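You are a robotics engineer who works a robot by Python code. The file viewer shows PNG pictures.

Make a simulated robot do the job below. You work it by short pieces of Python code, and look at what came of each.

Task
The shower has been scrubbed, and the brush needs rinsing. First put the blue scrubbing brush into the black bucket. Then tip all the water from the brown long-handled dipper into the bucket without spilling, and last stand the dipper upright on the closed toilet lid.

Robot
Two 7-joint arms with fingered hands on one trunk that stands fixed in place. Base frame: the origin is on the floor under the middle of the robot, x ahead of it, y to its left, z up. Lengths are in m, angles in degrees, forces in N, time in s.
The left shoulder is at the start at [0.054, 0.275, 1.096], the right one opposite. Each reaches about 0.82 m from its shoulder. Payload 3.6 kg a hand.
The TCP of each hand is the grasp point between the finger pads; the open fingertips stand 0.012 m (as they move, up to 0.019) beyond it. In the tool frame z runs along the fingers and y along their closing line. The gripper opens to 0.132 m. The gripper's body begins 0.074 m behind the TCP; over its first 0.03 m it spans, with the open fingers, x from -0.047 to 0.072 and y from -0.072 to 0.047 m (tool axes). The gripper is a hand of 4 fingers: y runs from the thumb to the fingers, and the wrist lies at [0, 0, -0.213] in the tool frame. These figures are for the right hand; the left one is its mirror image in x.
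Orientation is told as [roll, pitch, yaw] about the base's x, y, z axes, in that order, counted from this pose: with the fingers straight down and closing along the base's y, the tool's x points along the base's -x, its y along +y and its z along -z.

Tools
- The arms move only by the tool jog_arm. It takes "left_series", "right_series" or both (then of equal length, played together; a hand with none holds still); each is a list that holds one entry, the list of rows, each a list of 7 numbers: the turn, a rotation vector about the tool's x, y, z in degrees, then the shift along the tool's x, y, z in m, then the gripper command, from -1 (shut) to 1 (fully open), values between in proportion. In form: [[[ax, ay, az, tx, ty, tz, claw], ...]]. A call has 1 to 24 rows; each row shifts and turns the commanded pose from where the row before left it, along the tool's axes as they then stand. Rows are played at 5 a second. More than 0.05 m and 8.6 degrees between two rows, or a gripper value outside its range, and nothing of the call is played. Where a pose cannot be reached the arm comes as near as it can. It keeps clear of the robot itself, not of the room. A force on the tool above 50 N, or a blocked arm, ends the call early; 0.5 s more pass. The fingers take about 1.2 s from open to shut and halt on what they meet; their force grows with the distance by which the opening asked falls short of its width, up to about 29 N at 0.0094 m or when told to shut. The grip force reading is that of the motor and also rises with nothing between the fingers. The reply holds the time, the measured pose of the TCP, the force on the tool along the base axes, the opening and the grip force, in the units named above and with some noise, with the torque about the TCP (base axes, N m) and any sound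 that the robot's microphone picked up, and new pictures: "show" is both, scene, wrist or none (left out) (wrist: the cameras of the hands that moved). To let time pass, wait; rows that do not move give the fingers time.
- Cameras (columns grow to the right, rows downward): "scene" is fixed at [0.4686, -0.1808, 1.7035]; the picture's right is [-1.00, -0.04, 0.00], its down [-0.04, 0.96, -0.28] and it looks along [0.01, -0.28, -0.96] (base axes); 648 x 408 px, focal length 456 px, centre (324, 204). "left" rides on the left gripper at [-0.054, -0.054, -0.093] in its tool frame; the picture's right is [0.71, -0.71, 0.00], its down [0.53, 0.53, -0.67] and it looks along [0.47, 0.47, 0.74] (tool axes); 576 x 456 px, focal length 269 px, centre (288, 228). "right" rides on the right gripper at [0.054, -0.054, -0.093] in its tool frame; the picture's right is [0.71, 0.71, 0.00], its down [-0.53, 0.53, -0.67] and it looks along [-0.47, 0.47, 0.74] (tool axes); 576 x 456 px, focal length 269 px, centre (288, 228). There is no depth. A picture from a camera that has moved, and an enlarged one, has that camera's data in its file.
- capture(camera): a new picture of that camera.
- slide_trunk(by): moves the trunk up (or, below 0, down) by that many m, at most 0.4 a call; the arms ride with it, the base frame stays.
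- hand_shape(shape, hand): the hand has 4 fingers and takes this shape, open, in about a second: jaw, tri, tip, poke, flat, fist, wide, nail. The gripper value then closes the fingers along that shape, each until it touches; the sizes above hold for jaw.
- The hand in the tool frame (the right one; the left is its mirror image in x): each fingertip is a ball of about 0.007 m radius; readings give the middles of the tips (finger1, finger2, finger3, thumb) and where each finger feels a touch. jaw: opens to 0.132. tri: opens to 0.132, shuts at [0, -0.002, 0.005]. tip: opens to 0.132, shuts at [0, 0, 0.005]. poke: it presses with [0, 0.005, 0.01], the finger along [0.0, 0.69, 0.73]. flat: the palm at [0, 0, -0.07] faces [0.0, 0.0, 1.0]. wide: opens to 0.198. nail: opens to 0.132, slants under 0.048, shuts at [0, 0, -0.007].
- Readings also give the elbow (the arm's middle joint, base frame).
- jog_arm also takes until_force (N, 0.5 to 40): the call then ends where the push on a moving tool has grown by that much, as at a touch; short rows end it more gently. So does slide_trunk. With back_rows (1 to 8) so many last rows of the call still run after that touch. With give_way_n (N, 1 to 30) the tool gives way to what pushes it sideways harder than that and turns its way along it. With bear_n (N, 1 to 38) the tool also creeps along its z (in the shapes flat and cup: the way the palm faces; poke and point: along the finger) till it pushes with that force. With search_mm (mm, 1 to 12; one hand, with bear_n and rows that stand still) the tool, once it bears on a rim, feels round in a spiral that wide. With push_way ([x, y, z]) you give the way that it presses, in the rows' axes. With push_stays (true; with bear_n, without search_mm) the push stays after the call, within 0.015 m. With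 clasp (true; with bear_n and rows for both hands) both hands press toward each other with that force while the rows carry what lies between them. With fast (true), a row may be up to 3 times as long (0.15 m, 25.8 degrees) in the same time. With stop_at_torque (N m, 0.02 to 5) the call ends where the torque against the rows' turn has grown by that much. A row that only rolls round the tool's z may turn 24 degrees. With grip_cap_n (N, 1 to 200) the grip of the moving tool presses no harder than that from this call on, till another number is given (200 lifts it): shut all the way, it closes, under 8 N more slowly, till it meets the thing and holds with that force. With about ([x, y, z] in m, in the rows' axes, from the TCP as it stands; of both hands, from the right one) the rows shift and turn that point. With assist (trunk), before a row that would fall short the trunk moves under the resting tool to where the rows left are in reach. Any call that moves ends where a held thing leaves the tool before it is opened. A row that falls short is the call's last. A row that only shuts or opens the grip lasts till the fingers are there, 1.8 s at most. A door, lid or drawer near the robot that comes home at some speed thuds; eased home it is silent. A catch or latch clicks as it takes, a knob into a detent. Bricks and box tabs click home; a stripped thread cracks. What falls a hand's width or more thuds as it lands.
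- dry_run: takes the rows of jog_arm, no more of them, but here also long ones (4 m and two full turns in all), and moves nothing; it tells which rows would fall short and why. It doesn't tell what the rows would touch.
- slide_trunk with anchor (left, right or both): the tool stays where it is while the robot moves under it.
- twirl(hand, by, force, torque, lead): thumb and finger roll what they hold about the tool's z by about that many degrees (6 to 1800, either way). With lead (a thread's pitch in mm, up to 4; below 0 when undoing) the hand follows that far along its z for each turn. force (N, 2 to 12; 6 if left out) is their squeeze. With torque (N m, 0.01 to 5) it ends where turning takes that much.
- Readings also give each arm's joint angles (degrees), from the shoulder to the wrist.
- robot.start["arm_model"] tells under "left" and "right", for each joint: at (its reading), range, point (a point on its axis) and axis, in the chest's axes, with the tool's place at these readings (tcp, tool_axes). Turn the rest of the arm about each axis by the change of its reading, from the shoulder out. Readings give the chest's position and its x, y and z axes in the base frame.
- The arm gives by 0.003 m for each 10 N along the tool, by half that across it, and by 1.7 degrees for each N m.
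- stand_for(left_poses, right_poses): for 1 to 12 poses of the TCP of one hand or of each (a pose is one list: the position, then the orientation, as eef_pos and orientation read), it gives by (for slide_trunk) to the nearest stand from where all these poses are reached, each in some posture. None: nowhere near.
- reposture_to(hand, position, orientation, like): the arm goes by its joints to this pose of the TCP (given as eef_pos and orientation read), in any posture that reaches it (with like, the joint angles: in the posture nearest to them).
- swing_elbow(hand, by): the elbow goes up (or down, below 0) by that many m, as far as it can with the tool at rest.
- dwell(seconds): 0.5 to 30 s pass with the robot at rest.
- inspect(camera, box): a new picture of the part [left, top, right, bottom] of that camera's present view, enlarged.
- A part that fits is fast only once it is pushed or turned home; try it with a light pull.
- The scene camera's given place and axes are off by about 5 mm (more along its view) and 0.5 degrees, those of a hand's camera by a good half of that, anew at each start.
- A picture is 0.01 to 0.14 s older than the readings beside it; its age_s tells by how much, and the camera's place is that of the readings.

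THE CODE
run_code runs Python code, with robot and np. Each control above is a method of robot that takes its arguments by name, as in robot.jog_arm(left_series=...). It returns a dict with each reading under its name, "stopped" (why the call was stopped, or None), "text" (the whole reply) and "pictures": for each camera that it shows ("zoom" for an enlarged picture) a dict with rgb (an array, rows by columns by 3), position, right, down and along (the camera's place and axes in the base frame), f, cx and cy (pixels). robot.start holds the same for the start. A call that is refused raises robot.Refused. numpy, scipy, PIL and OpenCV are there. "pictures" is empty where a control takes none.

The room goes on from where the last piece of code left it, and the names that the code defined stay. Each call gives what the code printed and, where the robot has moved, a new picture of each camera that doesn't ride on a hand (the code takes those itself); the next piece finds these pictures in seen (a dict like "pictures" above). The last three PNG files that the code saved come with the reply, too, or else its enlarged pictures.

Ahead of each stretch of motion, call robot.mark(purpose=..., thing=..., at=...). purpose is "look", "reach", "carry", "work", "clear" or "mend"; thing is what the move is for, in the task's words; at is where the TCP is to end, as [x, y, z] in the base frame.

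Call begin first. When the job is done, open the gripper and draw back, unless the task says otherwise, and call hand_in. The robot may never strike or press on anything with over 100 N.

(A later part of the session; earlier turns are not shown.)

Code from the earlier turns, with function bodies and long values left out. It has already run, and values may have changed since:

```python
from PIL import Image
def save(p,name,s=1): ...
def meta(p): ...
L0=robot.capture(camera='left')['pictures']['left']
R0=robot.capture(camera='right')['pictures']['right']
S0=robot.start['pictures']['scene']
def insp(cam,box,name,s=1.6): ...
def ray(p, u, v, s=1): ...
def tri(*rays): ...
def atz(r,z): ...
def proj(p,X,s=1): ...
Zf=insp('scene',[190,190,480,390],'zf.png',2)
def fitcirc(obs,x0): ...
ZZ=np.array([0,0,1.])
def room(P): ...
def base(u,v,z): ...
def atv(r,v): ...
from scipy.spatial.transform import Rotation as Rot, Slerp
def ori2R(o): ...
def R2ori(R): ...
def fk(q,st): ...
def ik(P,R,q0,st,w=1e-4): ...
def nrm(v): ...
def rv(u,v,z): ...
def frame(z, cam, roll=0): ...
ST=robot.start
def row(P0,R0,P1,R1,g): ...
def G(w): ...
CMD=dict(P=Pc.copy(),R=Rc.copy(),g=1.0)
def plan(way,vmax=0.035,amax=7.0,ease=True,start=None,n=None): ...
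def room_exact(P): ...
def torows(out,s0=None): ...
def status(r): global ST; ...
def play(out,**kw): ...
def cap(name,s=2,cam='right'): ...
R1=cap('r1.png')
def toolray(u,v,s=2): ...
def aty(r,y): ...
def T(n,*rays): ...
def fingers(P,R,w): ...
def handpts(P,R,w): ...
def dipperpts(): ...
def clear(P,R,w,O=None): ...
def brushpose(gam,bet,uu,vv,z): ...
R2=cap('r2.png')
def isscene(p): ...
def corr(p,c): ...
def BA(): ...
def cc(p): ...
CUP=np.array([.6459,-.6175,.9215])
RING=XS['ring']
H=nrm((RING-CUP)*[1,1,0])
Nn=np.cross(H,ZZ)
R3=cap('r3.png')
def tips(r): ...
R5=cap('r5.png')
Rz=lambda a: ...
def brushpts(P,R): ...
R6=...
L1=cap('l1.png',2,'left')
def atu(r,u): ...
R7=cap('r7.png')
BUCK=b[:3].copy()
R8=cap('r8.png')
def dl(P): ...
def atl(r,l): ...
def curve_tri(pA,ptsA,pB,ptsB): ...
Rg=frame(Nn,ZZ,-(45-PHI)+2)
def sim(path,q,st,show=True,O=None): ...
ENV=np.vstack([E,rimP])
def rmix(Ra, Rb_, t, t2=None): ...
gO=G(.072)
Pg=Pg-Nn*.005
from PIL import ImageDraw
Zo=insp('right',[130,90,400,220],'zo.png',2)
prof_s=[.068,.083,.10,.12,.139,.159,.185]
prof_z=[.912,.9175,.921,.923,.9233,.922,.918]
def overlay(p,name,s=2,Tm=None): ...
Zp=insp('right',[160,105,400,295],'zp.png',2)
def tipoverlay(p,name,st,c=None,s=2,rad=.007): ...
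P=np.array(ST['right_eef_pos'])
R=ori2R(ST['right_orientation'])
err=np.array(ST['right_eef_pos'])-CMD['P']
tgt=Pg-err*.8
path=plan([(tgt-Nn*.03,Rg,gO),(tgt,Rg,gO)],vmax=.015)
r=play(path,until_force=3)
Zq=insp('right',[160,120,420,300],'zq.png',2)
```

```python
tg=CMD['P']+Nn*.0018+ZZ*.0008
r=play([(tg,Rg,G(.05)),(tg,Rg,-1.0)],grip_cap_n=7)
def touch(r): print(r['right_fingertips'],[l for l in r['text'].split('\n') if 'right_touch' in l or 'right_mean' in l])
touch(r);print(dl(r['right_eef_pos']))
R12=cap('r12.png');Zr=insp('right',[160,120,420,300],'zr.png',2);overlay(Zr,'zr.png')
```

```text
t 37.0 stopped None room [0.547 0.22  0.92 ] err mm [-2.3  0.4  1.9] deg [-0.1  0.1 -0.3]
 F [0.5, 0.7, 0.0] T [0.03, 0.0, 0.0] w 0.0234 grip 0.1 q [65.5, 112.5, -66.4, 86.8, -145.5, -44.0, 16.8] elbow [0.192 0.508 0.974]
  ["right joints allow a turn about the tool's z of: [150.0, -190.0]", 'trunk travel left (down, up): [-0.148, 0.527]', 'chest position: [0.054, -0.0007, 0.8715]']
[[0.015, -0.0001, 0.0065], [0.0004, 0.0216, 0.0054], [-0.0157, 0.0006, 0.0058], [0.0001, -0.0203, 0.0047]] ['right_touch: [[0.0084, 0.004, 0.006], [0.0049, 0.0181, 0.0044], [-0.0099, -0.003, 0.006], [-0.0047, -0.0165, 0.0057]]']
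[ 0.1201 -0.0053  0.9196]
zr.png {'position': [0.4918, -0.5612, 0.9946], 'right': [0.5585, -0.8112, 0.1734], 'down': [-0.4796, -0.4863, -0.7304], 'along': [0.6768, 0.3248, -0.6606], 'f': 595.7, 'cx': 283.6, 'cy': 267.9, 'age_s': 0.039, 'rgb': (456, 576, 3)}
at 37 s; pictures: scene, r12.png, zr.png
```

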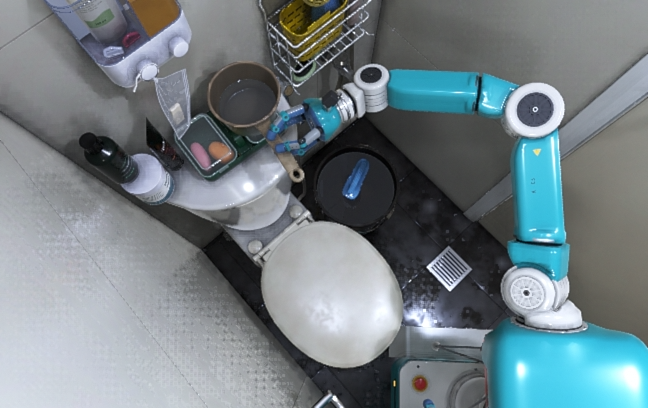

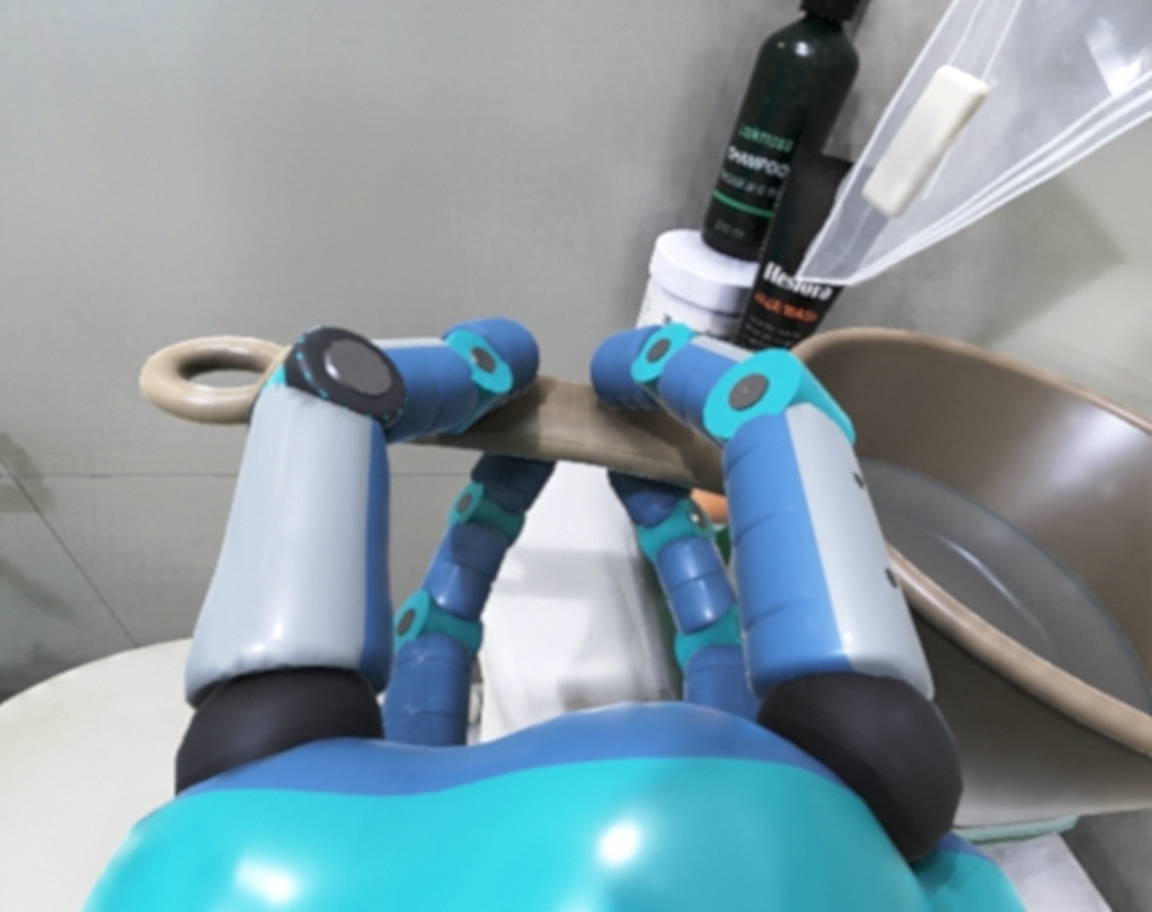

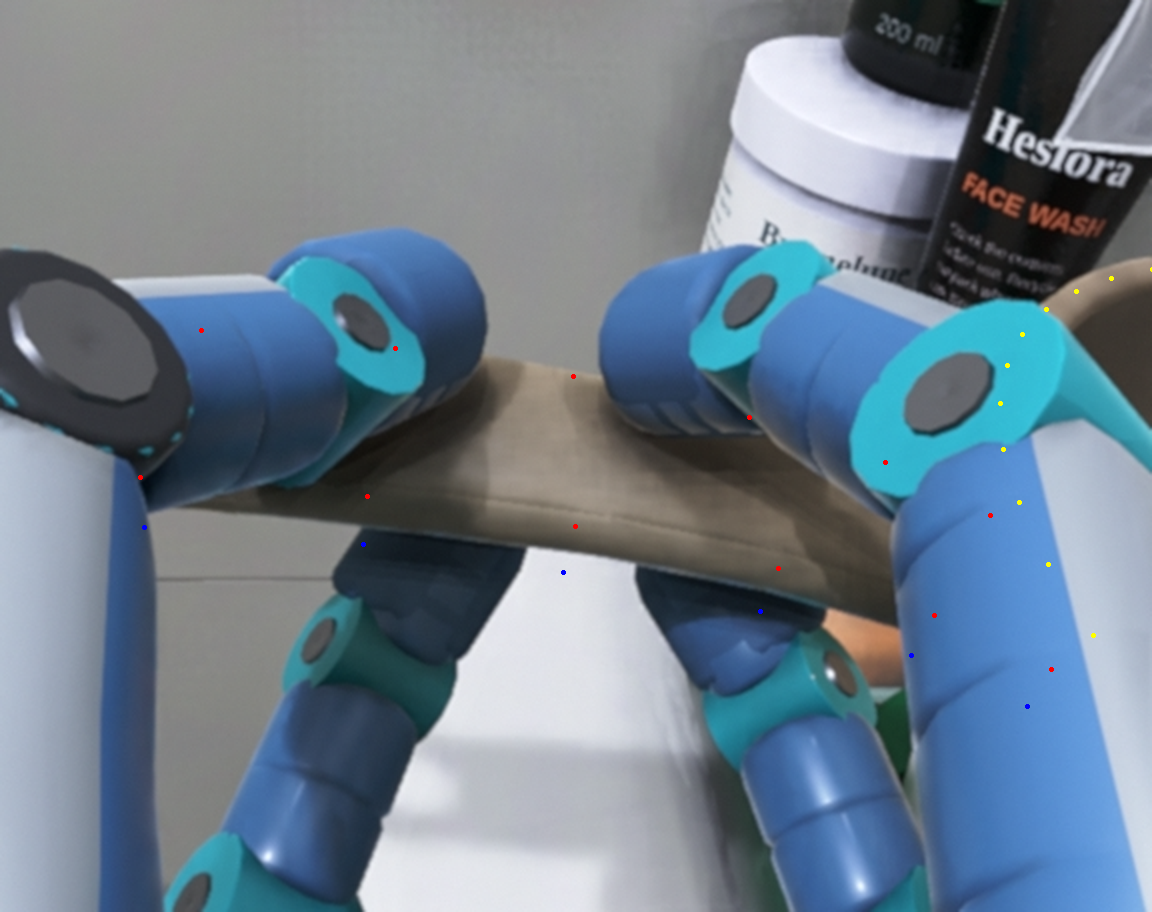

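```python
r=play([(CMD['P'],Rg,-1.0)]*2,grip_cap_n=200);touch(r)
GR=dict(P=np.array(r['right_eef_pos']),R=ori2R(r['right_orientation']))
R13=cap('r13.png')
ok=r['right_width']>.015 and r['right_finger_force']>15
if ok:
    robot.mark(purpose='carry',thing='brown long-handled dipper to the bucket',at=[float(x) for x in base(.40,.44,.56)])
    path=plan([(CMD['P']+ZZ*.012,Rg,-1),(CMD['P']+ZZ*.028+H*.003,Rg,-1)],vmax=.005)
    r=play(path);touch(r);R14=cap('r14.png')
```

```text
t 38.0 stopped None room [0.548 0.219 0.92 ] err mm [-1.2  0.8  1.8] deg [0.3 0.3 0.1]
 F [-0.4, -0.1, -0.3] T [0.05, 0.2, -0.09] w 0.0227 grip 29.4 q [65.4, 112.4, -66.4, 86.5, -145.7, -44.6, 17.3] elbow [0.192 0.508 0.974]
  ["right joints allow a turn about the tool's z of: [150.0, -190.0]", 'trunk travel left (down, up): [-0.148, 0.527]', 'chest position: [0.0539, -0.0007, 0.8715]']
[[0.0115, 0.0001, 0.0044], [-0.0002, 0.0175, 0.0035], [-0.0125, 0.0001, 0.0049], [0.0005, -0.016, 0.0029]] ['right_mean force: [-0.46, 0.0, -0.1]', 'right_touch: [[0.0101, 0.0027, 0.0073], [0.0042, 0.0156, 0.0076], [-0.0089, -0.0029, 0.0067], [-0.0026, -0.0142, 0.0031]]']
t 39.8 stopped None room [0.549 0.222 0.948] err mm [-0.7  1.1  2. ] deg [0.2 0.1 0.2]
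 F [0.7, 0.9, -4.1] T [0.36, 0.27, 0.01] w 0.0228 grip 28.8 q [66.6, 113.5, -63.2, 86.1, -150.1, -43.7, 23.4] elbow [0.191 0.508 0.979]
  ["right joints allow a turn about the tool's z of: [150.0, -190.0]", 'trunk travel left (down, up): [-0.148, 0.527]', 'chest position: [0.0542, -0.0009, 0.8715]']
[[0.0115, 0.0001, 0.0044], [0.0001, 0.0176, 0.0038], [-0.012, 0.0003, 0.0047], [0.0005, -0.0143, 0.0034]] ['right_touch: [[0.0092, 0.0033, 0.0085], [0.005, 0.016, 0.0084], [-0.0087, -0.0018, 0.0042], [-0.0033, -0.0137, 0.0031]]']
at 40 s; pictures: scene, r13.png, r14.png
```

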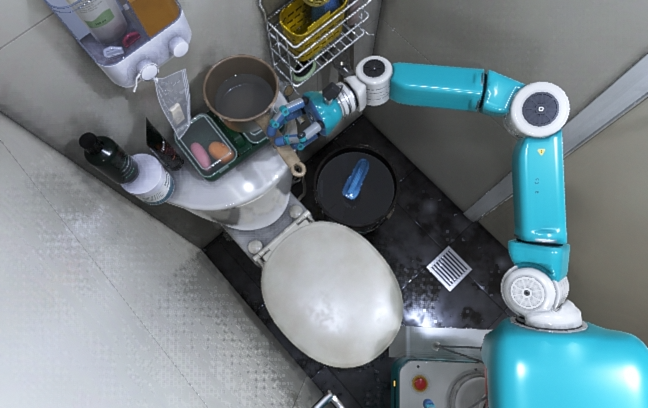

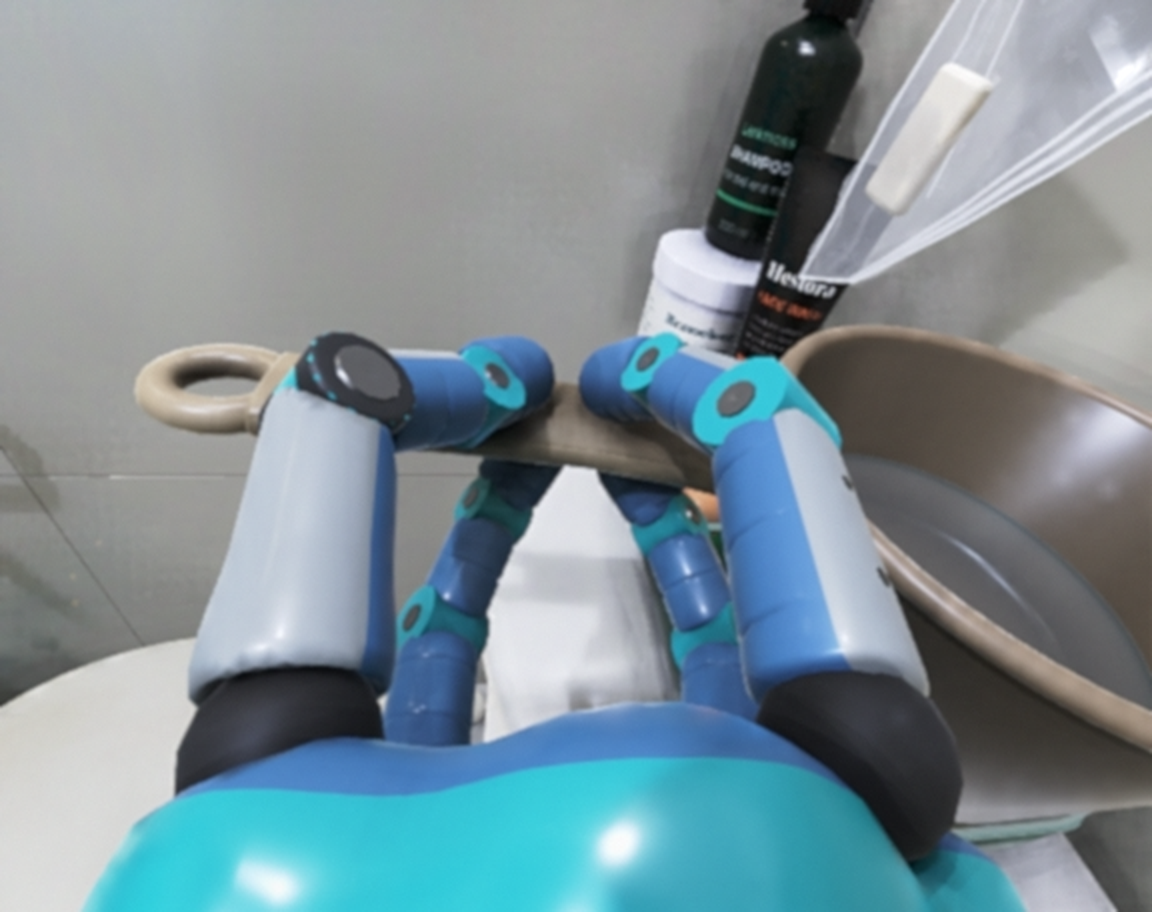

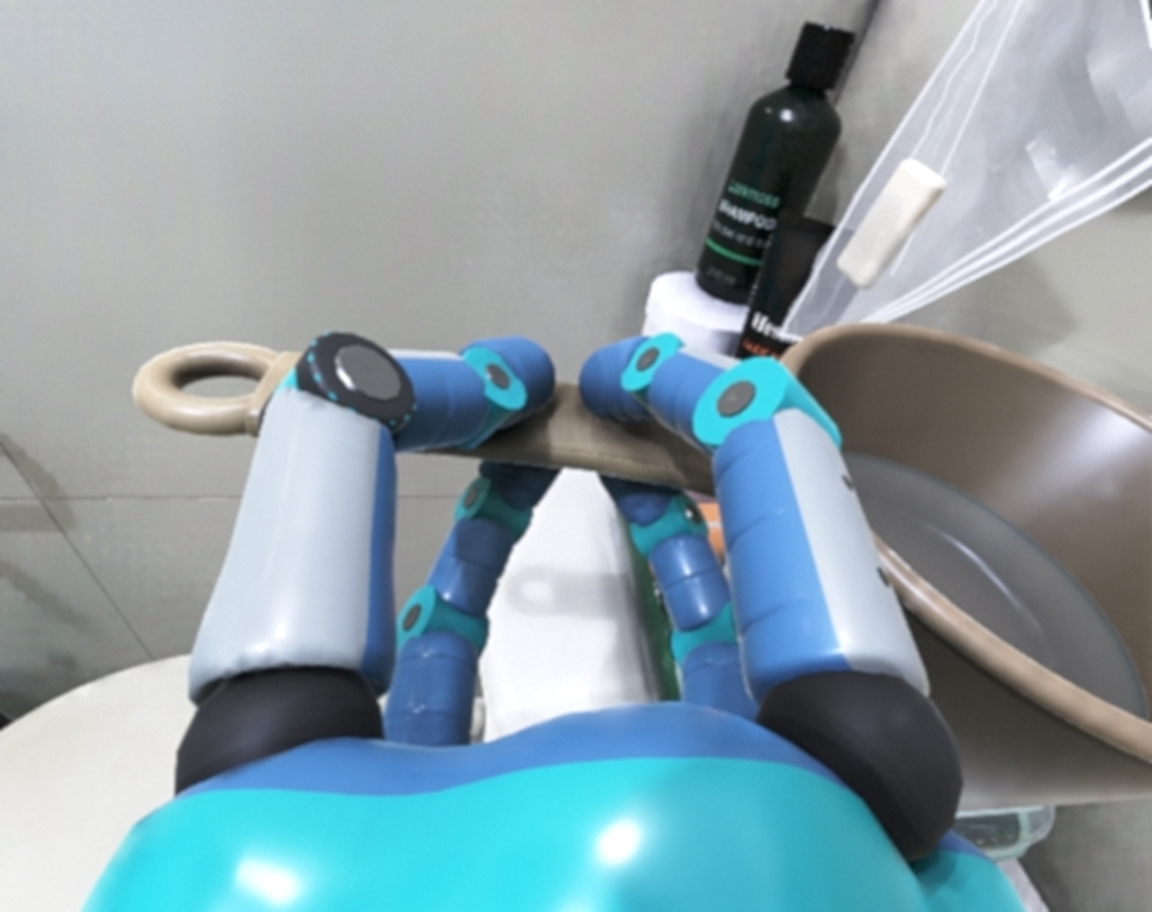

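```python
Zs=insp('scene',[170,40,340,190],'zs.png',2)
Pm=np.array(ST['right_eef_pos']);Rm=ori2R(ST['right_orientation'])
CUPt=GR['R'].T@(CUP-GR['P']);DAt=GR['R'].T@np.stack([H,-Nn,ZZ],1)   # dipper frame in the tool: x to the handle, z up
print(np.linalg.det(DAt))
def dip2w(P,R,X): return P+(R@(CUPt[:,None]+DAt@np.atleast_2d(X).T)).T
def dover(p,name,P,R,s=2):
    im=Image.fromarray(p['rgb']).resize((p['rgb'].shape[1]*s,p['rgb'].shape[0]*s),Image.LANCZOS);d=ImageDraw.Draw(im);q=cc(p)
    a=np.linspace(0,6.283,60)
    for X,c in[(np.c_[.0715*np.cos(a),.0715*np.sin(a),0*a],'yellow'),(np.c_[.0558*np.cos(a),.0558*np.sin(a),0*a-.0765],'cyan'),([[.1942,0,-.004]],'red')]:
        for x,y in proj(q,dip2w(P,R,X),s): d.ellipse([x-2,y-2,x+2,y+2],fill=c)
    im.save(name)
dover(Zs,'zs.png',Pm,Rm);dover(R14,'r14.png',Pm,Rm)
```

```text
zs.png {'position': [0.4686, -0.1808, 1.7035], 'right': [-0.9991, -0.0414, 0.0], 'down': [-0.0398, 0.9604, -0.2756], 'along': [0.0114, -0.2754, -0.9613], 'f': 1241.1, 'cx': 511.7, 'cy': 446.1, 'age_s': 0.095, 'rgb': (408, 648, 3)}
1.0000000000000002
at 40 s; pictures: zs.png, r14.png
```

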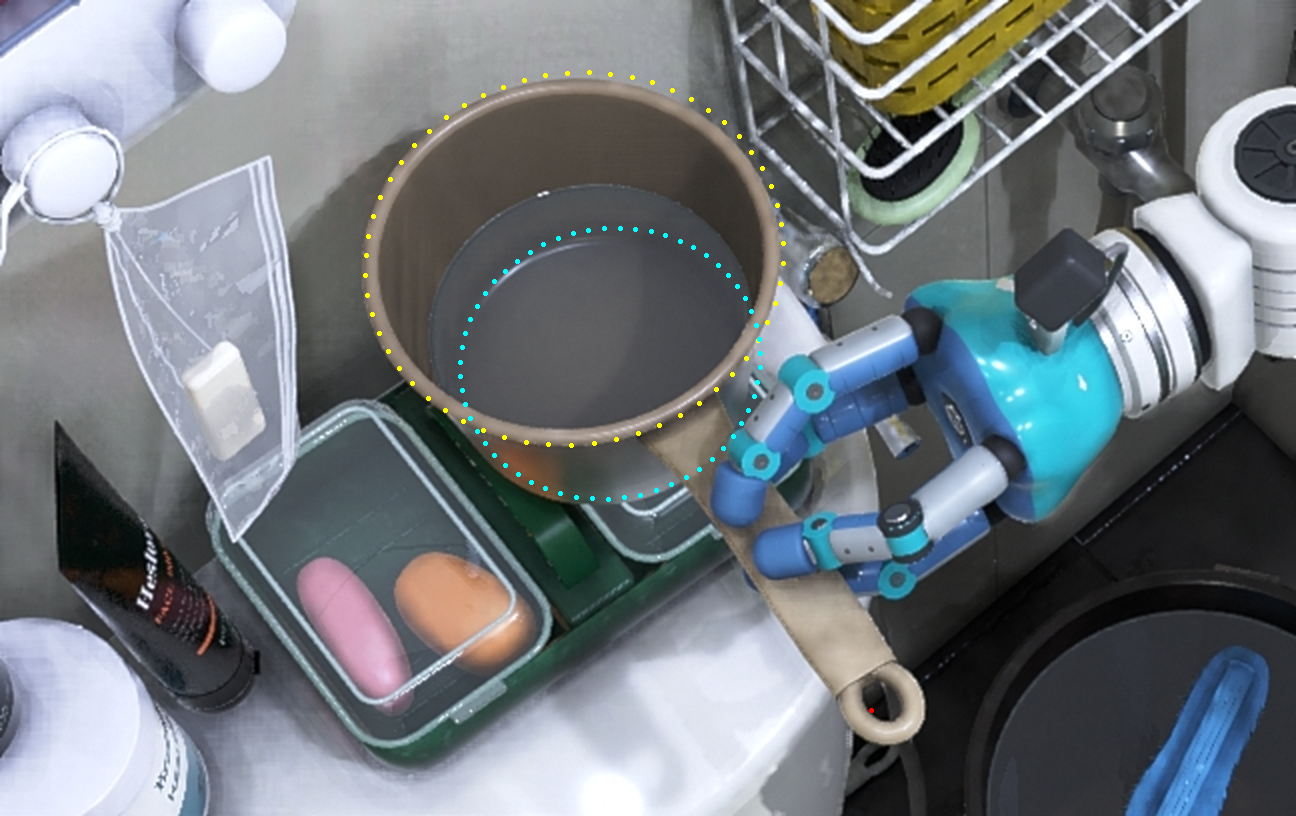

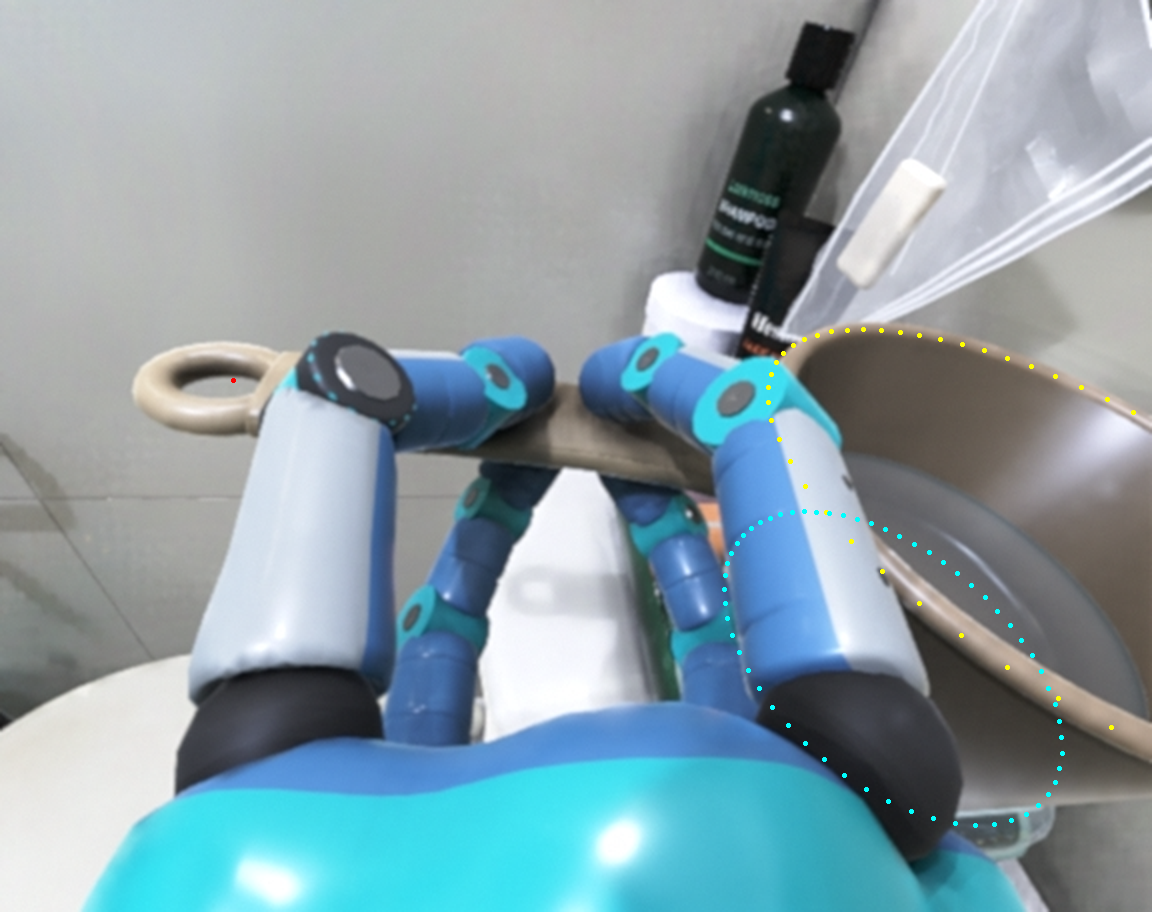

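```python
print('door foot',room(atz(ray(cc(Zf),1232,128,2),0)),room(atz(ray(cc(Zf),1296,188,2),0)),'frame',room(atz(ray(cc(Zf),1175,97,2),0)),room(atz(ray(cc(Zf),1213,130,2),0)))
D0=np.stack([H,-Nn,ZZ],1)
def dpose(X,psi,th,ref=(-.0715,0,0),roll=0):
    # pose of the tool that puts the dipper's point ref at X, yawed by psi and tipped lip-down by th
    Dw=Rz(psi)@D0@Rot.from_euler('y',-th,degrees=True).as_matrix()@Rot.from_euler('x',roll,degrees=True).as_matrix()
    R=Dw@DAt.T;return np.array(X)-R@(CUPt+DAt@np.array(ref)),R
a=np.linspace(0,6.283,28,endpoint=False)
DM=np.vstack([np.c_[r_*np.cos(a),r_*np.sin(a),0*a+z_] for r_,z_ in[(.0715,0),(.064,-.02),(.061,-.045),(.057,-.075),(.048,-.087),(.025,-.087)]]+[np.c_[np.linspace(.07,.21,10),np.zeros(10),np.zeros(10)]])
def dclear(P,R,O=None):
    O=ENV if O is None else O
    return np.linalg.norm(dip2w(P,R,DM)[:,None]-O[None],axis=2).min()
def sim2(path,q,st):
    for p,r,g in path:
        q,e,a,pts=ik(p,r,q,st)
        print(room(p),'cup',room(dip2w(p,r,[0,0,0])[0]),np.round(q).astype(int),'el',room(pts[3]),'wr',room(pts[5]),'e',round(e,3),'cupenv',round(dclear(p,r),3),'handenv',round(clear(p,r,.023,ENV),3),'low',round(dip2w(p,r,DM)[:,2].min(),3))
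    return q
PSI=-12
Hp=Rz(PSI)@H;Np=Rz(PSI)@Nn
LIP=lambda d,z: np.r_[(BUCK+Hp*d-Np*.005)[:2],z]
c0=(0,0,0)
way=[(*dpose(base(.49,.19,.953),0,0,c0),-1),(*dpose(base(.40,.275,.925),-3,0,c0),-1),(*dpose(base(.362,.315,.78),-8,0,c0),-1),(*dpose(LIP(.012,.50),PSI,0),-1)]
path=plan(way,vmax=.034,ease=1.0);print(len(path))
q1=sim2(path,np.array(ST['right_joint angles']),ST)
pour=[(*dpose(LIP(d,z),PSI,th),-1) for th,d,z in[(15,.015,.465),(30,.02,.44),(45,.025,.42),(60,.025,.40),(75,.02,.385),(90,.01,.38),(105,0,.38),(115,0,.38)]]
sim2(pour,q1,ST)
print(robot.dry_run(right_series=[torows(path[:24])])['text'])
```

```text
door foot [0.003 0.628 0.   ] [0.003 0.708 0.   ] frame [0.02  0.571 0.   ] [0.018 0.617 0.   ]
25
[0.546 0.231 0.947] cup [0.528 0.113 0.95 ] [  66  116  -64   89 -147  -43   21] el [0.184 0.514 0.985] wr [0.336 0.27  0.947] e 0.0 cupenv 0.03 handenv 0.089 low 0.863
[0.541 0.243 0.949] cup [0.523 0.124 0.951] [  67  118  -66   92 -145  -43   19] el [0.179 0.523 0.992] wr [0.332 0.281 0.949] e 0.0 cupenv 0.031 handenv 0.096 low 0.864
[0.536 0.255 0.95 ] cup [0.518 0.137 0.952] [  67  121  -67   96 -142  -43   17] el [0.172 0.534 1.   ] wr [0.327 0.294 0.95 ] e 0.0 cupenv 0.032 handenv 0.104 low 0.865
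[0.53 0.27 0.95] cup [0.512 0.152 0.953] [  68  124  -69  100 -140  -43   15] el [0.165 0.547 1.008] wr [0.32  0.309 0.951] e 0.0 cupenv 0.033 handenv 0.115 low 0.866
[0.521 0.287 0.951] cup [0.503 0.169 0.953] [  69  127  -71  104 -138  -43   13] el [0.158 0.563 1.016] wr [0.311 0.326 0.951] e 0.0 cupenv 0.033 handenv 0.128 low 0.866
[0.509 0.306 0.951] cup [0.491 0.188 0.953] [  70  131  -73  108 -136  -45   11] el [0.15  0.582 1.024] wr [0.3   0.345 0.951] e 0.0 cupenv 0.033 handenv 0.145 low 0.866
[0.492 0.328 0.949] cup [0.473 0.21  0.951] [  71  137  -77  113 -134  -46    8] el [0.141 0.607 1.032] wr [0.283 0.369 0.95 ] e 0.0 cupenv 0.033 handenv 0.161 low 0.864
[0.467 0.353 0.944] cup [0.446 0.235 0.946] [  72  143  -82  117 -133  -49    6] el [0.132 0.638 1.04 ] wr [0.259 0.396 0.944] e 0.0 cupenv 0.05 handenv 0.178 low 0.859
[0.44  0.377 0.934] cup [0.418 0.259 0.936] [  78  147  -89  120 -137  -52    6] el [0.119 0.663 1.03 ] wr [0.233 0.417 0.932] e 0.004 cupenv 0.071 handenv 0.197 low 0.849
[0.422 0.394 0.921] cup [0.398 0.277 0.923] [  65  147  -90  120 -129  -63   -5] el [0.138 0.657 1.057] wr [0.217 0.423 0.906] e 0.013 cupenv 0.077 handenv 0.208 low 0.836
[0.412 0.407 0.893] cup [0.384 0.29  0.895] [  49  147  -91  124 -120  -73  -19] el [0.168 0.642 1.085] wr [0.205 0.446 0.876] e 0.012 cupenv 0.077 handenv 0.21 low 0.808
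[0.403 0.418 0.851] cup [0.373 0.302 0.853] [  45  147  -95  129 -118  -74  -28] el [0.174 0.639 1.09 ] wr [0.198 0.477 0.851] e 0.0 cupenv 0.083 handenv 0.21 low 0.766
[0.397 0.426 0.803] cup [0.365 0.311 0.805] [  45  140 -102  129 -118  -75  -38] el [0.167 0.609 1.066] wr [0.194 0.491 0.804] e 0.0 cupenv 0.084 handenv 0.214 low 0.718
[0.396 0.432 0.761] cup [0.362 0.318 0.763] [  45  132 -107  128 -116  -76  -47] el [0.163 0.578 1.039] wr [0.194 0.501 0.762] e 0.0 cupenv 0.091 handenv 0.222 low 0.676
[0.396 0.438 0.722] cup [0.36  0.324 0.724] [  44  124 -111  126 -115  -79  -54] el [0.163 0.55  1.008] wr [0.195 0.508 0.723] e 0.0 cupenv 0.099 handenv 0.231 low 0.637
[0.396 0.443 0.686] cup [0.36  0.329 0.688] [  43  116 -113  123 -112  -82  -60] el [0.167 0.525 0.974] wr [0.196 0.515 0.686] e 0.0 cupenv 0.094 handenv 0.217 low 0.601
[0.397 0.447 0.652] cup [0.359 0.334 0.654] [  41  109 -115  120 -110  -84  -65] el [0.173 0.506 0.94 ] wr [0.197 0.521 0.652] e 0.0 cupenv 0.102 handenv 0.186 low 0.567
[0.397 0.451 0.621] cup [0.359 0.337 0.623] [  40  103 -115  116 -108  -87  -68] el [0.179 0.493 0.908] wr [0.198 0.526 0.621] e 0.0 cupenv 0.117 handenv 0.158 low 0.536
[0.398 0.453 0.594] cup [0.359 0.34  0.596] [  38   97 -115  112 -106  -89  -69] el [0.185 0.485 0.88 ] wr [0.199 0.53  0.594] e 0.0 cupenv 0.096 handenv 0.133 low 0.509
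[0.399 0.455 0.57 ] cup [0.359 0.342 0.572] [  37   92 -115  108 -105  -90  -70] el [0.191 0.481 0.855] wr [0.201 0.533 0.571] e 0.0 cupenv 0.079 handenv 0.112 low 0.485
[0.4   0.456 0.551] cup [0.359 0.343 0.553] [  36   89 -115  105 -104  -91  -71] el [0.195 0.48  0.835] wr [0.202 0.535 0.551] e 0.0 cupenv 0.067 handenv 0.094 low 0.466
[0.4   0.457 0.534] cup [0.359 0.344 0.536] [  35   86 -114  102 -103  -92  -71] el [0.199 0.48  0.819] wr [0.203 0.536 0.535] e 0.0 cupenv 0.057 handenv 0.08 low 0.449
[0.401 0.457 0.521] cup [0.36  0.345 0.523] [  34   83 -114   99 -102  -93  -71] el [0.203 0.48  0.805] wr [0.204 0.537 0.521] e 0.0 cupenv 0.052 handenv 0.069 low 0.436
[0.402 0.457 0.509] cup [0.36  0.345 0.511] [  33   81 -114   97 -101  -93  -71] el [0.206 0.482 0.793] wr [0.205 0.538 0.509] e 0.0 cupenv 0.05 handenv 0.059 low 0.424
[0.403 0.457 0.498] cup [0.36  0.345 0.5  ] [  33   79 -113   94 -100  -94  -70] el [0.208 0.483 0.782] wr [0.206 0.539 0.498] e 0.0 cupenv 0.05 handenv 0.051 low 0.413
[0.401 0.455 0.513] cup [0.361 0.346 0.484] [  34   81 -114   97 -101  -93  -55] el [0.206 0.48  0.797] wr [0.205 0.536 0.513] e 0.0 cupenv 0.041 handenv 0.065 low 0.387
[0.396 0.442 0.534] cup [0.36  0.344 0.476] [  36   86 -115   99 -102  -93  -39] el [0.201 0.478 0.82 ] wr [0.199 0.523 0.534] e 0.0 cupenv 0.03 handenv 0.087 low 0.376
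[0.387 0.419 0.554] cup [0.357 0.338 0.471] [  38   90 -116   99 -102  -92  -19] el [0.198 0.477 0.842] wr [0.19  0.5   0.554] e 0.0 cupenv 0.027 handenv 0.107 low 0.375
[0.371 0.383 0.565] cup [0.352 0.324 0.462] [  40   92 -116   94 -102  -92    4] el [0.197 0.477 0.853] wr [0.175 0.464 0.565] e 0.0 cupenv 0.033 handenv 0.126 low 0.375
[0.352 0.336 0.569] cup [0.343 0.304 0.454] [  41   91 -116   83 -101  -93   29] el [0.201 0.474 0.849] wr [0.155 0.417 0.569] e 0.0 cupenv 0.044 handenv 0.105 low 0.38
[0.329 0.281 0.571] cup [0.332 0.277 0.451] [  40   87 -115   66  -99  -95   57] el [0.208 0.472 0.828] wr [0.132 0.362 0.571] e 0.0 cupenv 0.064 handenv 0.044 low 0.38
[0.306 0.226 0.565] cup [0.321 0.251 0.449] [  35   76 -112   38  -94  -97   89] el [0.221 0.48  0.77 ] wr [0.11  0.308 0.565] e 0.0 cupenv 0.087 handenv 0.017 low 0.38
[0.294 0.197 0.554] cup [0.317 0.24  0.445] [  29   65 -109   12  -91  -95  113] el [0.232 0.503 0.712] wr [0.104 0.291 0.562] e 0.008 cupenv 0.065 handenv -0.002 low 0.38
right hand would fall short: row 9, 10, 11 (row 9: joint 2 at its end (1 is at the shoulder); short by 0.013 m and 0.0 degrees; another posture of the arm reaches the last pose; with assist the robot looks for a place from which the rows are in reach)
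right fingertips at the last pose, as now bent (base frame): [[0.307, -0.46, 0.519], [0.31, -0.468, 0.5], [0.302, -0.448, 0.5], [0.299, -0.443, 0.519]]
at 40 s; pictures: scene
```

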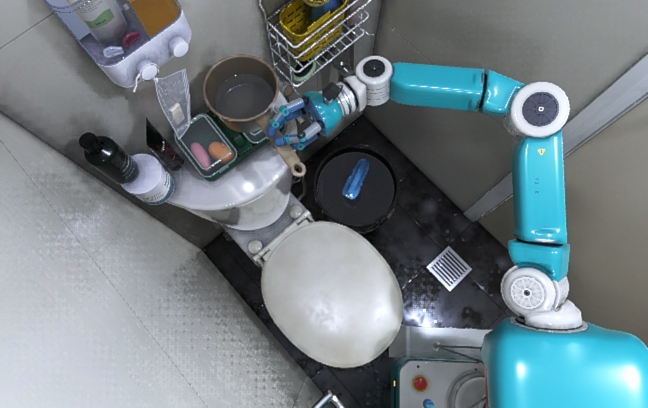

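```python
PSI=-22
def LIP(d,z,psi=PSI,side=-.012): return np.r_[(BUCK+Rz(psi)@H*d+Rz(psi)@Nn*side)[:2],z]
way=[(*dpose(base(.495,.165,.953),0,0,c0),-1),(*dpose(base(.42,.22,.925),-4,0,c0),-1),(*dpose(base(.38,.255,.81),-13,0,c0),-1),(*dpose(base(.362,.305,.66),-20,0,c0),-1),(*dpose(LIP(.012,.515),PSI,0),-1)]
path=plan(way,vmax=.034,ease=1.0);print(len(path))
q1=sim2(path,np.array(ST['right_joint angles']),ST)
PT=[(0,.012,.515,-22),(15,.018,.475,-22),(30,.022,.445,-22),(45,.026,.425,-22),(60,.03,.405,-24),(75,.036,.39,-28),(90,.045,.38,-32),(105,.055,.378,-35)]
pour=[(*dpose(LIP(d,z,ps),ps,th),-1) for th,d,z,ps in PT[1:]]
sim2(pour,q1,ST)
print(robot.dry_run(right_series=[torows(path[:24])])['text'])
print(robot.dry_run(right_series=[torows(path[1::2]+pour)])['text'])
```

```text
22
[0.544 0.231 0.948] cup [0.526 0.113 0.95 ] [  66  116  -64   89 -147  -43   21] el [0.184 0.514 0.986] wr [0.335 0.27  0.948] e 0.0 cupenv 0.03 handenv 0.09 low 0.863
[0.539 0.243 0.949] cup [0.521 0.124 0.952] [  67  118  -66   92 -145  -43   19] el [0.178 0.524 0.993] wr [0.33  0.282 0.95 ] e 0.0 cupenv 0.032 handenv 0.097 low 0.865
[0.532 0.256 0.95 ] cup [0.514 0.137 0.953] [  67  121  -67   96 -142  -43   17] el [0.171 0.536 1.001] wr [0.323 0.295 0.951] e 0.0 cupenv 0.033 handenv 0.105 low 0.866
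[0.522 0.271 0.951] cup [0.504 0.153 0.953] [  68  125  -70   99 -140  -44   15] el [0.163 0.551 1.01 ] wr [0.313 0.31  0.951] e 0.0 cupenv 0.033 handenv 0.116 low 0.866
[0.509 0.288 0.951] cup [0.491 0.169 0.953] [  69  129  -72  103 -137  -45   13] el [0.155 0.569 1.018] wr [0.3   0.327 0.951] e 0.0 cupenv 0.033 handenv 0.13 low 0.866
[0.488 0.306 0.946] cup [0.467 0.188 0.948] [  70  134  -77  108 -135  -47    9] el [0.145 0.593 1.028] wr [0.279 0.35  0.947] e 0.0 cupenv 0.028 handenv 0.148 low 0.861
[0.461 0.325 0.935] cup [0.437 0.208 0.937] [  71  139  -83  112 -133  -50    5] el [0.136 0.62  1.034] wr [0.253 0.374 0.935] e 0.0 cupenv 0.032 handenv 0.157 low 0.85
[0.443 0.34  0.918] cup [0.416 0.223 0.92 ] [  72  142  -88  116 -131  -51    0] el [0.13  0.637 1.036] wr [0.238 0.396 0.919] e 0.0 cupenv 0.046 handenv 0.161 low 0.833
[0.434 0.35  0.886] cup [0.4   0.235 0.888] [  74  143  -96  121 -128  -50   -8] el [0.124 0.644 1.03 ] wr [0.231 0.416 0.886] e 0.0 cupenv 0.034 handenv 0.154 low 0.801
[0.427 0.359 0.841] cup [0.387 0.246 0.843] [  77  142 -106  124 -124  -50  -21] el [0.12  0.638 1.019] wr [0.228 0.436 0.841] e 0.0 cupenv 0.037 handenv 0.148 low 0.756
[0.423 0.37  0.797] cup [0.378 0.258 0.799] [  79  139 -116  126 -119  -51  -33] el [0.118 0.624 1.006] wr [0.229 0.456 0.798] e 0.0 cupenv 0.04 handenv 0.152 low 0.712
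[0.422 0.381 0.756] cup [0.373 0.272 0.758] [  81  134 -126  127 -114  -55  -45] el [0.122 0.603 0.993] wr [0.23  0.474 0.757] e 0.0 cupenv 0.052 handenv 0.168 low 0.671
[0.42  0.393 0.717] cup [0.368 0.286 0.719] [  82  127 -136  126 -108  -63  -55] el [0.134 0.571 0.978] wr [0.232 0.492 0.717] e 0.0 cupenv 0.062 handenv 0.182 low 0.632
[0.419 0.404 0.679] cup [0.364 0.298 0.681] [  80  116 -143  124 -102  -74  -65] el [0.16  0.526 0.959] wr [0.234 0.509 0.68 ] e 0.0 cupenv 0.065 handenv 0.192 low 0.594
[0.419 0.414 0.645] cup [0.362 0.309 0.647] [  73  104 -145  122  -96  -85  -71] el [0.193 0.487 0.93 ] wr [0.236 0.522 0.646] e 0.0 cupenv 0.082 handenv 0.169 low 0.56
[0.42  0.422 0.615] cup [0.362 0.317 0.617] [  67   96 -144  119  -92  -93  -74] el [0.217 0.465 0.896] wr [0.238 0.531 0.615] e 0.0 cupenv 0.104 handenv 0.14 low 0.53
[0.422 0.428 0.589] cup [0.363 0.324 0.591] [  63   89 -142  115  -89  -98  -76] el [0.233 0.455 0.866] wr [0.24  0.539 0.589] e 0.0 cupenv 0.094 handenv 0.115 low 0.504
[0.423 0.433 0.567] cup [0.364 0.329 0.569] [  59   84 -140  112  -87 -100  -77] el [0.244 0.451 0.841] wr [0.242 0.545 0.568] e 0.0 cupenv 0.078 handenv 0.094 low 0.482
[0.425 0.438 0.55 ] cup [0.365 0.334 0.552] [  56   80 -139  110  -85 -102  -77] el [0.252 0.45  0.822] wr [0.244 0.55  0.55 ] e 0.0 cupenv 0.065 handenv 0.078 low 0.465
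[0.426 0.441 0.536] cup [0.366 0.337 0.538] [  54   77 -138  107  -84 -104  -77] el [0.257 0.451 0.806] wr [0.246 0.554 0.536] e 0.0 cupenv 0.055 handenv 0.065 low 0.451
[0.428 0.444 0.524] cup [0.367 0.34  0.526] [  53   75 -137  105  -83 -104  -77] el [0.261 0.452 0.793] wr [0.248 0.558 0.524] e 0.0 cupenv 0.048 handenv 0.054 low 0.439
[0.429 0.446 0.513] cup [0.368 0.343 0.515] [  51   73 -136  104  -82 -105  -77] el [0.265 0.454 0.782] wr [0.249 0.56  0.513] e 0.0 cupenv 0.043 handenv 0.044 low 0.428
[0.429 0.446 0.523] cup [0.37  0.346 0.494] [  52   75 -136  106  -83 -104  -63] el [0.261 0.453 0.791] wr [0.249 0.56  0.523] e 0.0 cupenv 0.028 handenv 0.057 low 0.397
[0.421 0.434 0.539] cup [0.368 0.343 0.481] [  54   79 -137  107  -84 -103  -46] el [0.251 0.452 0.812] wr [0.241 0.548 0.539] e 0.0 cupenv 0.019 handenv 0.078 low 0.381
[0.407 0.412 0.559] cup [0.364 0.337 0.476] [  57   84 -138  107  -86 -100  -27] el [0.239 0.453 0.839] wr [0.227 0.526 0.559] e 0.0 cupenv 0.018 handenv 0.099 low 0.38
[0.392 0.38  0.57 ] cup [0.36  0.327 0.467] [  58   88 -138  104  -85  -98   -6] el [0.231 0.456 0.855] wr [0.216 0.501 0.57 ] e 0.0 cupenv 0.019 handenv 0.115 low 0.38
[0.375 0.345 0.574] cup [0.358 0.316 0.459] [  58   89 -136  101  -81  -96   14] el [0.227 0.458 0.862] wr [0.208 0.477 0.574] e 0.0 cupenv 0.023 handenv 0.13 low 0.385
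[0.353 0.312 0.571] cup [0.355 0.307 0.451] [  57   89 -134   95  -77  -95   34] el [0.225 0.459 0.859] wr [0.196 0.456 0.571] e 0.0 cupenv 0.03 handenv 0.117 low 0.38
[0.327 0.283 0.563] cup [0.351 0.3   0.447] [  53   88 -132   88  -73  -95   55] el [0.225 0.46  0.848] wr [0.178 0.435 0.563] e 0.0 cupenv 0.034 handenv 0.098 low 0.378
every row is in reach
right fingertips at the last pose, as now bent (base frame): [[0.333, -0.45, 0.524], [0.335, -0.458, 0.504], [0.33, -0.437, 0.505], [0.328, -0.432, 0.523]]
every row is in reach
right fingertips at the last pose, as now bent (base frame): [[0.376, -0.639, 0.556], [0.377, -0.618, 0.553], [0.376, -0.624, 0.574], [0.375, -0.643, 0.574]]
at 40 s; pictures: scene
```

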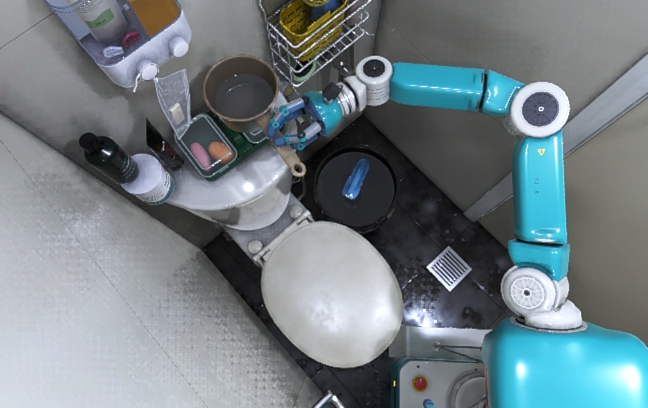

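```python
PSI=-19
way=[(*dpose(base(.495,.168,.955),0,0,c0),-1),(*dpose(base(.418,.222,.928),-4,0,c0),-1),(*dpose(base(.377,.257,.81),-12,0,c0),-1),(*dpose(base(.358,.305,.66),-18,0,c0),-1),(*dpose(LIP(.012,.515,PSI),PSI,0),-1)]
path=plan(way,vmax=.034,ease=1.2,n=24);print(len(path),[round(np.linalg.norm(x[3:6]),3) for x in torows(path)])
print(min(dclear(p,r) for p,r,g in path))
dr=robot.dry_run(right_series=[torows(path)])['text'];print(dr)
if dr.startswith('every row') and len(path)==24:
    r=play(path);touch(r);R15=cap('r15.png');print(room(r['left_elbow']),r['left_force'])
```

```text
24 [np.float64(0.008), np.float64(0.009), np.float64(0.011), np.float64(0.014), np.float64(0.018), np.float64(0.021), np.float64(0.029), np.float64(0.035), np.float64(0.028), np.float64(0.035), np.float64(0.046), np.float64(0.045), np.float64(0.042), np.float64(0.041), np.float64(0.039), np.float64(0.036), np.float64(0.032), np.float64(0.027), np.float64(0.023), np.float64(0.018), np.float64(0.014), np.float64(0.011), np.float64(0.008), np.float64(0.007)]
0.030072822516203673
every row is in reach
right fingertips at the last pose, as now bent (base frame): [[0.323, -0.453, 0.523], [0.325, -0.461, 0.504], [0.32, -0.44, 0.505], [0.317, -0.435, 0.523]]
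t 43.5 stopped stopped in row 13 (right hand): the arm was blocked (forearm on something outside); the commanded pose is now the measured one room [0.436 0.355 0.85 ] err mm [ 79.8 -55.3 337.5] deg [0.7 0.3 9.6]
 F [0.4, -0.1, -4.0] T [0.41, 0.24, 0.04] w 0.0226 grip 28.9 q [79.6, 141.8, -104.2, 123.2, -126.6, -47.4, -15.5] elbow [0.117 0.638 1.016]
  ["right joints allow a turn about the tool's z of: [200.0, -170.0]", 'the right forearm leant on something, up to 50 N', 'trunk travel left (down, up): [-0.149, 0.527]', 'chest position: [0.054, -0.0007, 0.8718]', 'hardest press of base, trunk or arm so far: 42 N', 'stops so far: 1', 'stopped in row 13 (right hand): the arm was blocked (forearm on something outside); the commanded pose is now the measured one']
[[0.0115, 0.0001, 0.0044], [0.0001, 0.0176, 0.0038], [-0.012, 0.0003, 0.0047], [0.0005, -0.0143, 0.0034]] ['right_touch: [[0.0097, 0.0038, 0.0084], [0.0032, 0.0164, 0.0084], [-0.0085, -0.0022, 0.0061], [-0.003, -0.0144, 0.0046]]']
[0.97  0.896 1.004] [0.4, 0.1, -0.1]
at 43 s; hardest press of base, trunk or arm so far: 42 N; pictures: scene, r15.png
```

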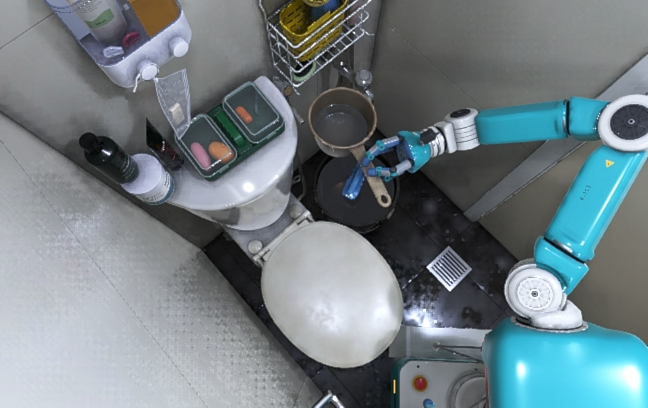

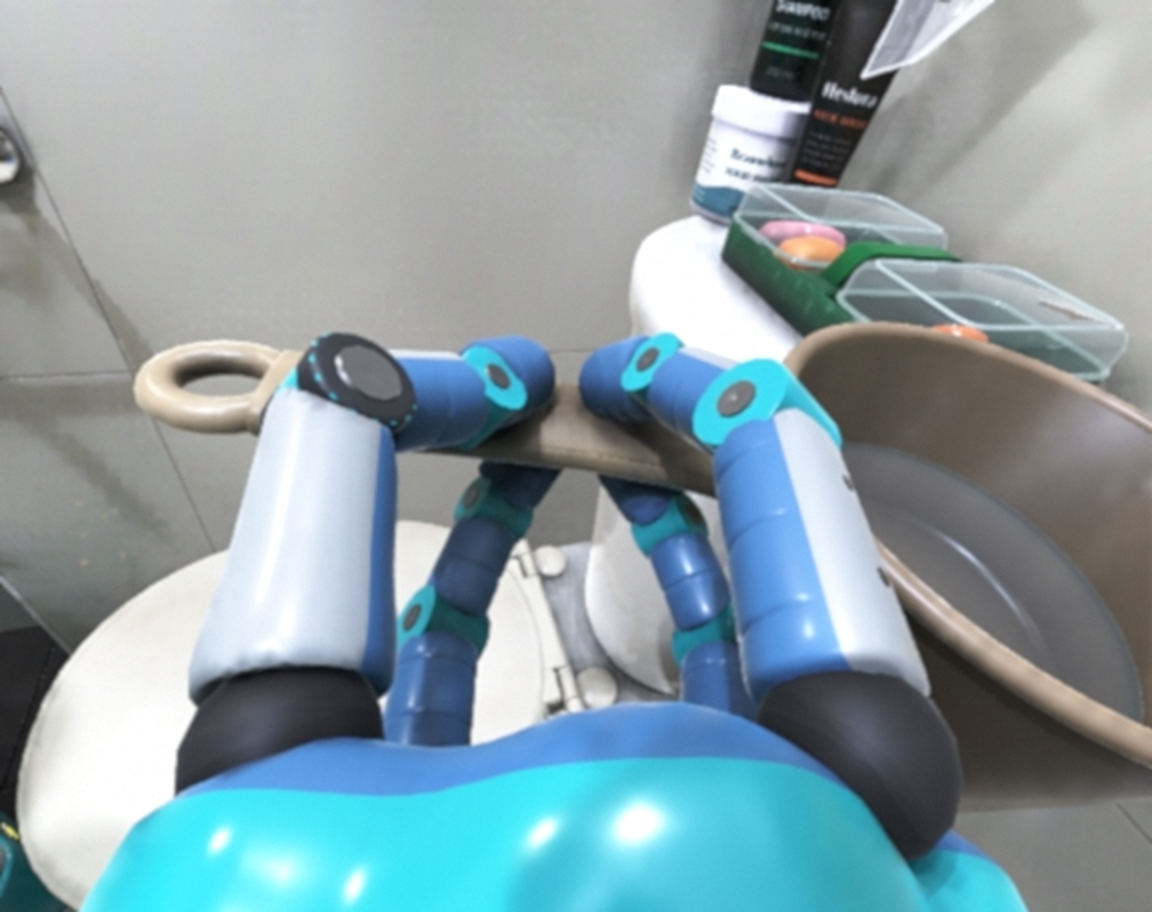

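```python
print(ST['text'])
Zt=insp('scene',[470,20,648,230],'zt.png',2)
el=np.array(ST['right_elbow'])
for nm,p in dict(R0=R0,R1=R1,R2=R2,R3=R3,R5=R5,R6=R6,R7=R7,R8=R8,L0=L0,L1=L1,S0=S0).items():
    X=np.array([base(.04,.66,1.0),base(.02,.6,1.0)]);w=(X-p['position'])@p['along']
    print(nm,np.round(proj(p,X)).tolist(),np.round(w,2))
p,r_,pts=fk(np.array(ST['right_joint angles']),ST);print([room(x).tolist() for x in pts])
```

```text
time: 43.5
left_eef_pos: [0.2911, -0.0005, 0.8817]
left_orientation: [0.1, 0.2, 0.2]
left_force: [0.4, 0.1, -0.1]
left_ft_torque: [0.02, 0.03, 0.0]
left_width: 0.132
left_finger_force: 0.0
left_shape: jaw
left_fingertips: [[-0.0728, -0.0002, 0.0044], [0.0005, 0.073, 0.0045], [0.0731, 0.0002, 0.0049], [0.0002, -0.0732, 0.0063]]
left_joint angles: [121.4, 27.9, -50.3, 109.7, -62.8, 106.1, 26.4]
left_elbow: [0.3902, 0.2545, 1.0044]
right_eef_pos: [0.3986, -0.5052, 0.8505]
right_orientation: [-89.8, 53.8, 115.6]
right_force: [0.4, -0.1, -4.0]
right_ft_torque: [0.41, 0.24, 0.04]
right_width: 0.0226
right_finger_force: 28.9
right_shape: jaw
right_fingertips: [[0.0115, 0.0001, 0.0044], [0.0001, 0.0176, 0.0038], [-0.012, 0.0003, 0.0047], [0.0005, -0.0143, 0.0034]]
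right_touch: [[0.0097, 0.0038, 0.0084], [0.0032, 0.0164, 0.0084], [-0.0085, -0.0022, 0.0061], [-0.003, -0.0144, 0.0046]]
right_joint angles: [79.6, 141.8, -104.2, 123.2, -126.6, -47.4, -15.5]
right_elbow: [-0.0266, -0.5326, 1.0159]
right joints allow a turn about the tool's z of: [200.0, -170.0]
the right forearm leant on something, up to 50 N
trunk travel left (down, up): [-0.149, 0.527]
chest position: [0.054, -0.0007, 0.8718]
chest axes: [[0.9682, 0.0001, -0.2503], [0.0, 1.0, 0.0001], [0.2503, -0.0001, 0.9682]]
hardest press of base, trunk or arm so far: 42 N
stops so far: 1
stopped in row 13 (right hand): the arm was blocked (forearm on something outside); the commanded pose is now the measured one
zt.png {'position': [0.4686, -0.1808, 1.7035], 'right': [-0.9991, -0.0414, 0.0], 'down': [-0.0398, 0.9604, -0.2756], 'along': [0.0114, -0.2754, -0.9613], 'f': 886.5, 'cx': 18.5, 'cy': 357.5, 'age_s': 0.04, 'rgb': (408, 648, 3)}
R0 [[-691.0, 1673.0], [-316.0, 1477.0]] [-0.06 -0.08]
R1 [[961.0, 151.0], [1024.0, 70.0]] [0.24 0.21]
R2 [[722.0, 477.0], [756.0, 444.0]] [0.37 0.35]
R3 [[809.0, 565.0], [854.0, 532.0]] [0.32 0.3 ]
R5 [[786.0, 538.0], [828.0, 504.0]] [0.33 0.31]
R6 [[2039.0, 5606.0], [2492.0, 5180.0]] [0.03 0.03]
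R7 [[-157.0, -906.0], [-241.0, -827.0]] [-0.15 -0.15]
R8 [[31.0, -405.0], [-12.0, -366.0]] [-0.29 -0.29]
L0 [[2209.0, -213.0], [3720.0, -756.0]] [0.09 0.05]
L1 [[2211.0, -214.0], [3724.0, -760.0]] [0.09 0.05]
S0 [[665.0, 110.0], [643.0, 80.0]] [0.78 0.79]
[[0.413, 0.791, 0.868], [0.384, 0.73, 0.879], [0.304, 0.711, 0.923], [0.117, 0.638, 1.014], [0.141, 0.558, 0.966], [0.235, 0.429, 0.853], [0.287, 0.41, 0.853]]
at 43 s; hardest press of base, trunk or arm so far: 42 N; pictures: zt.png
```

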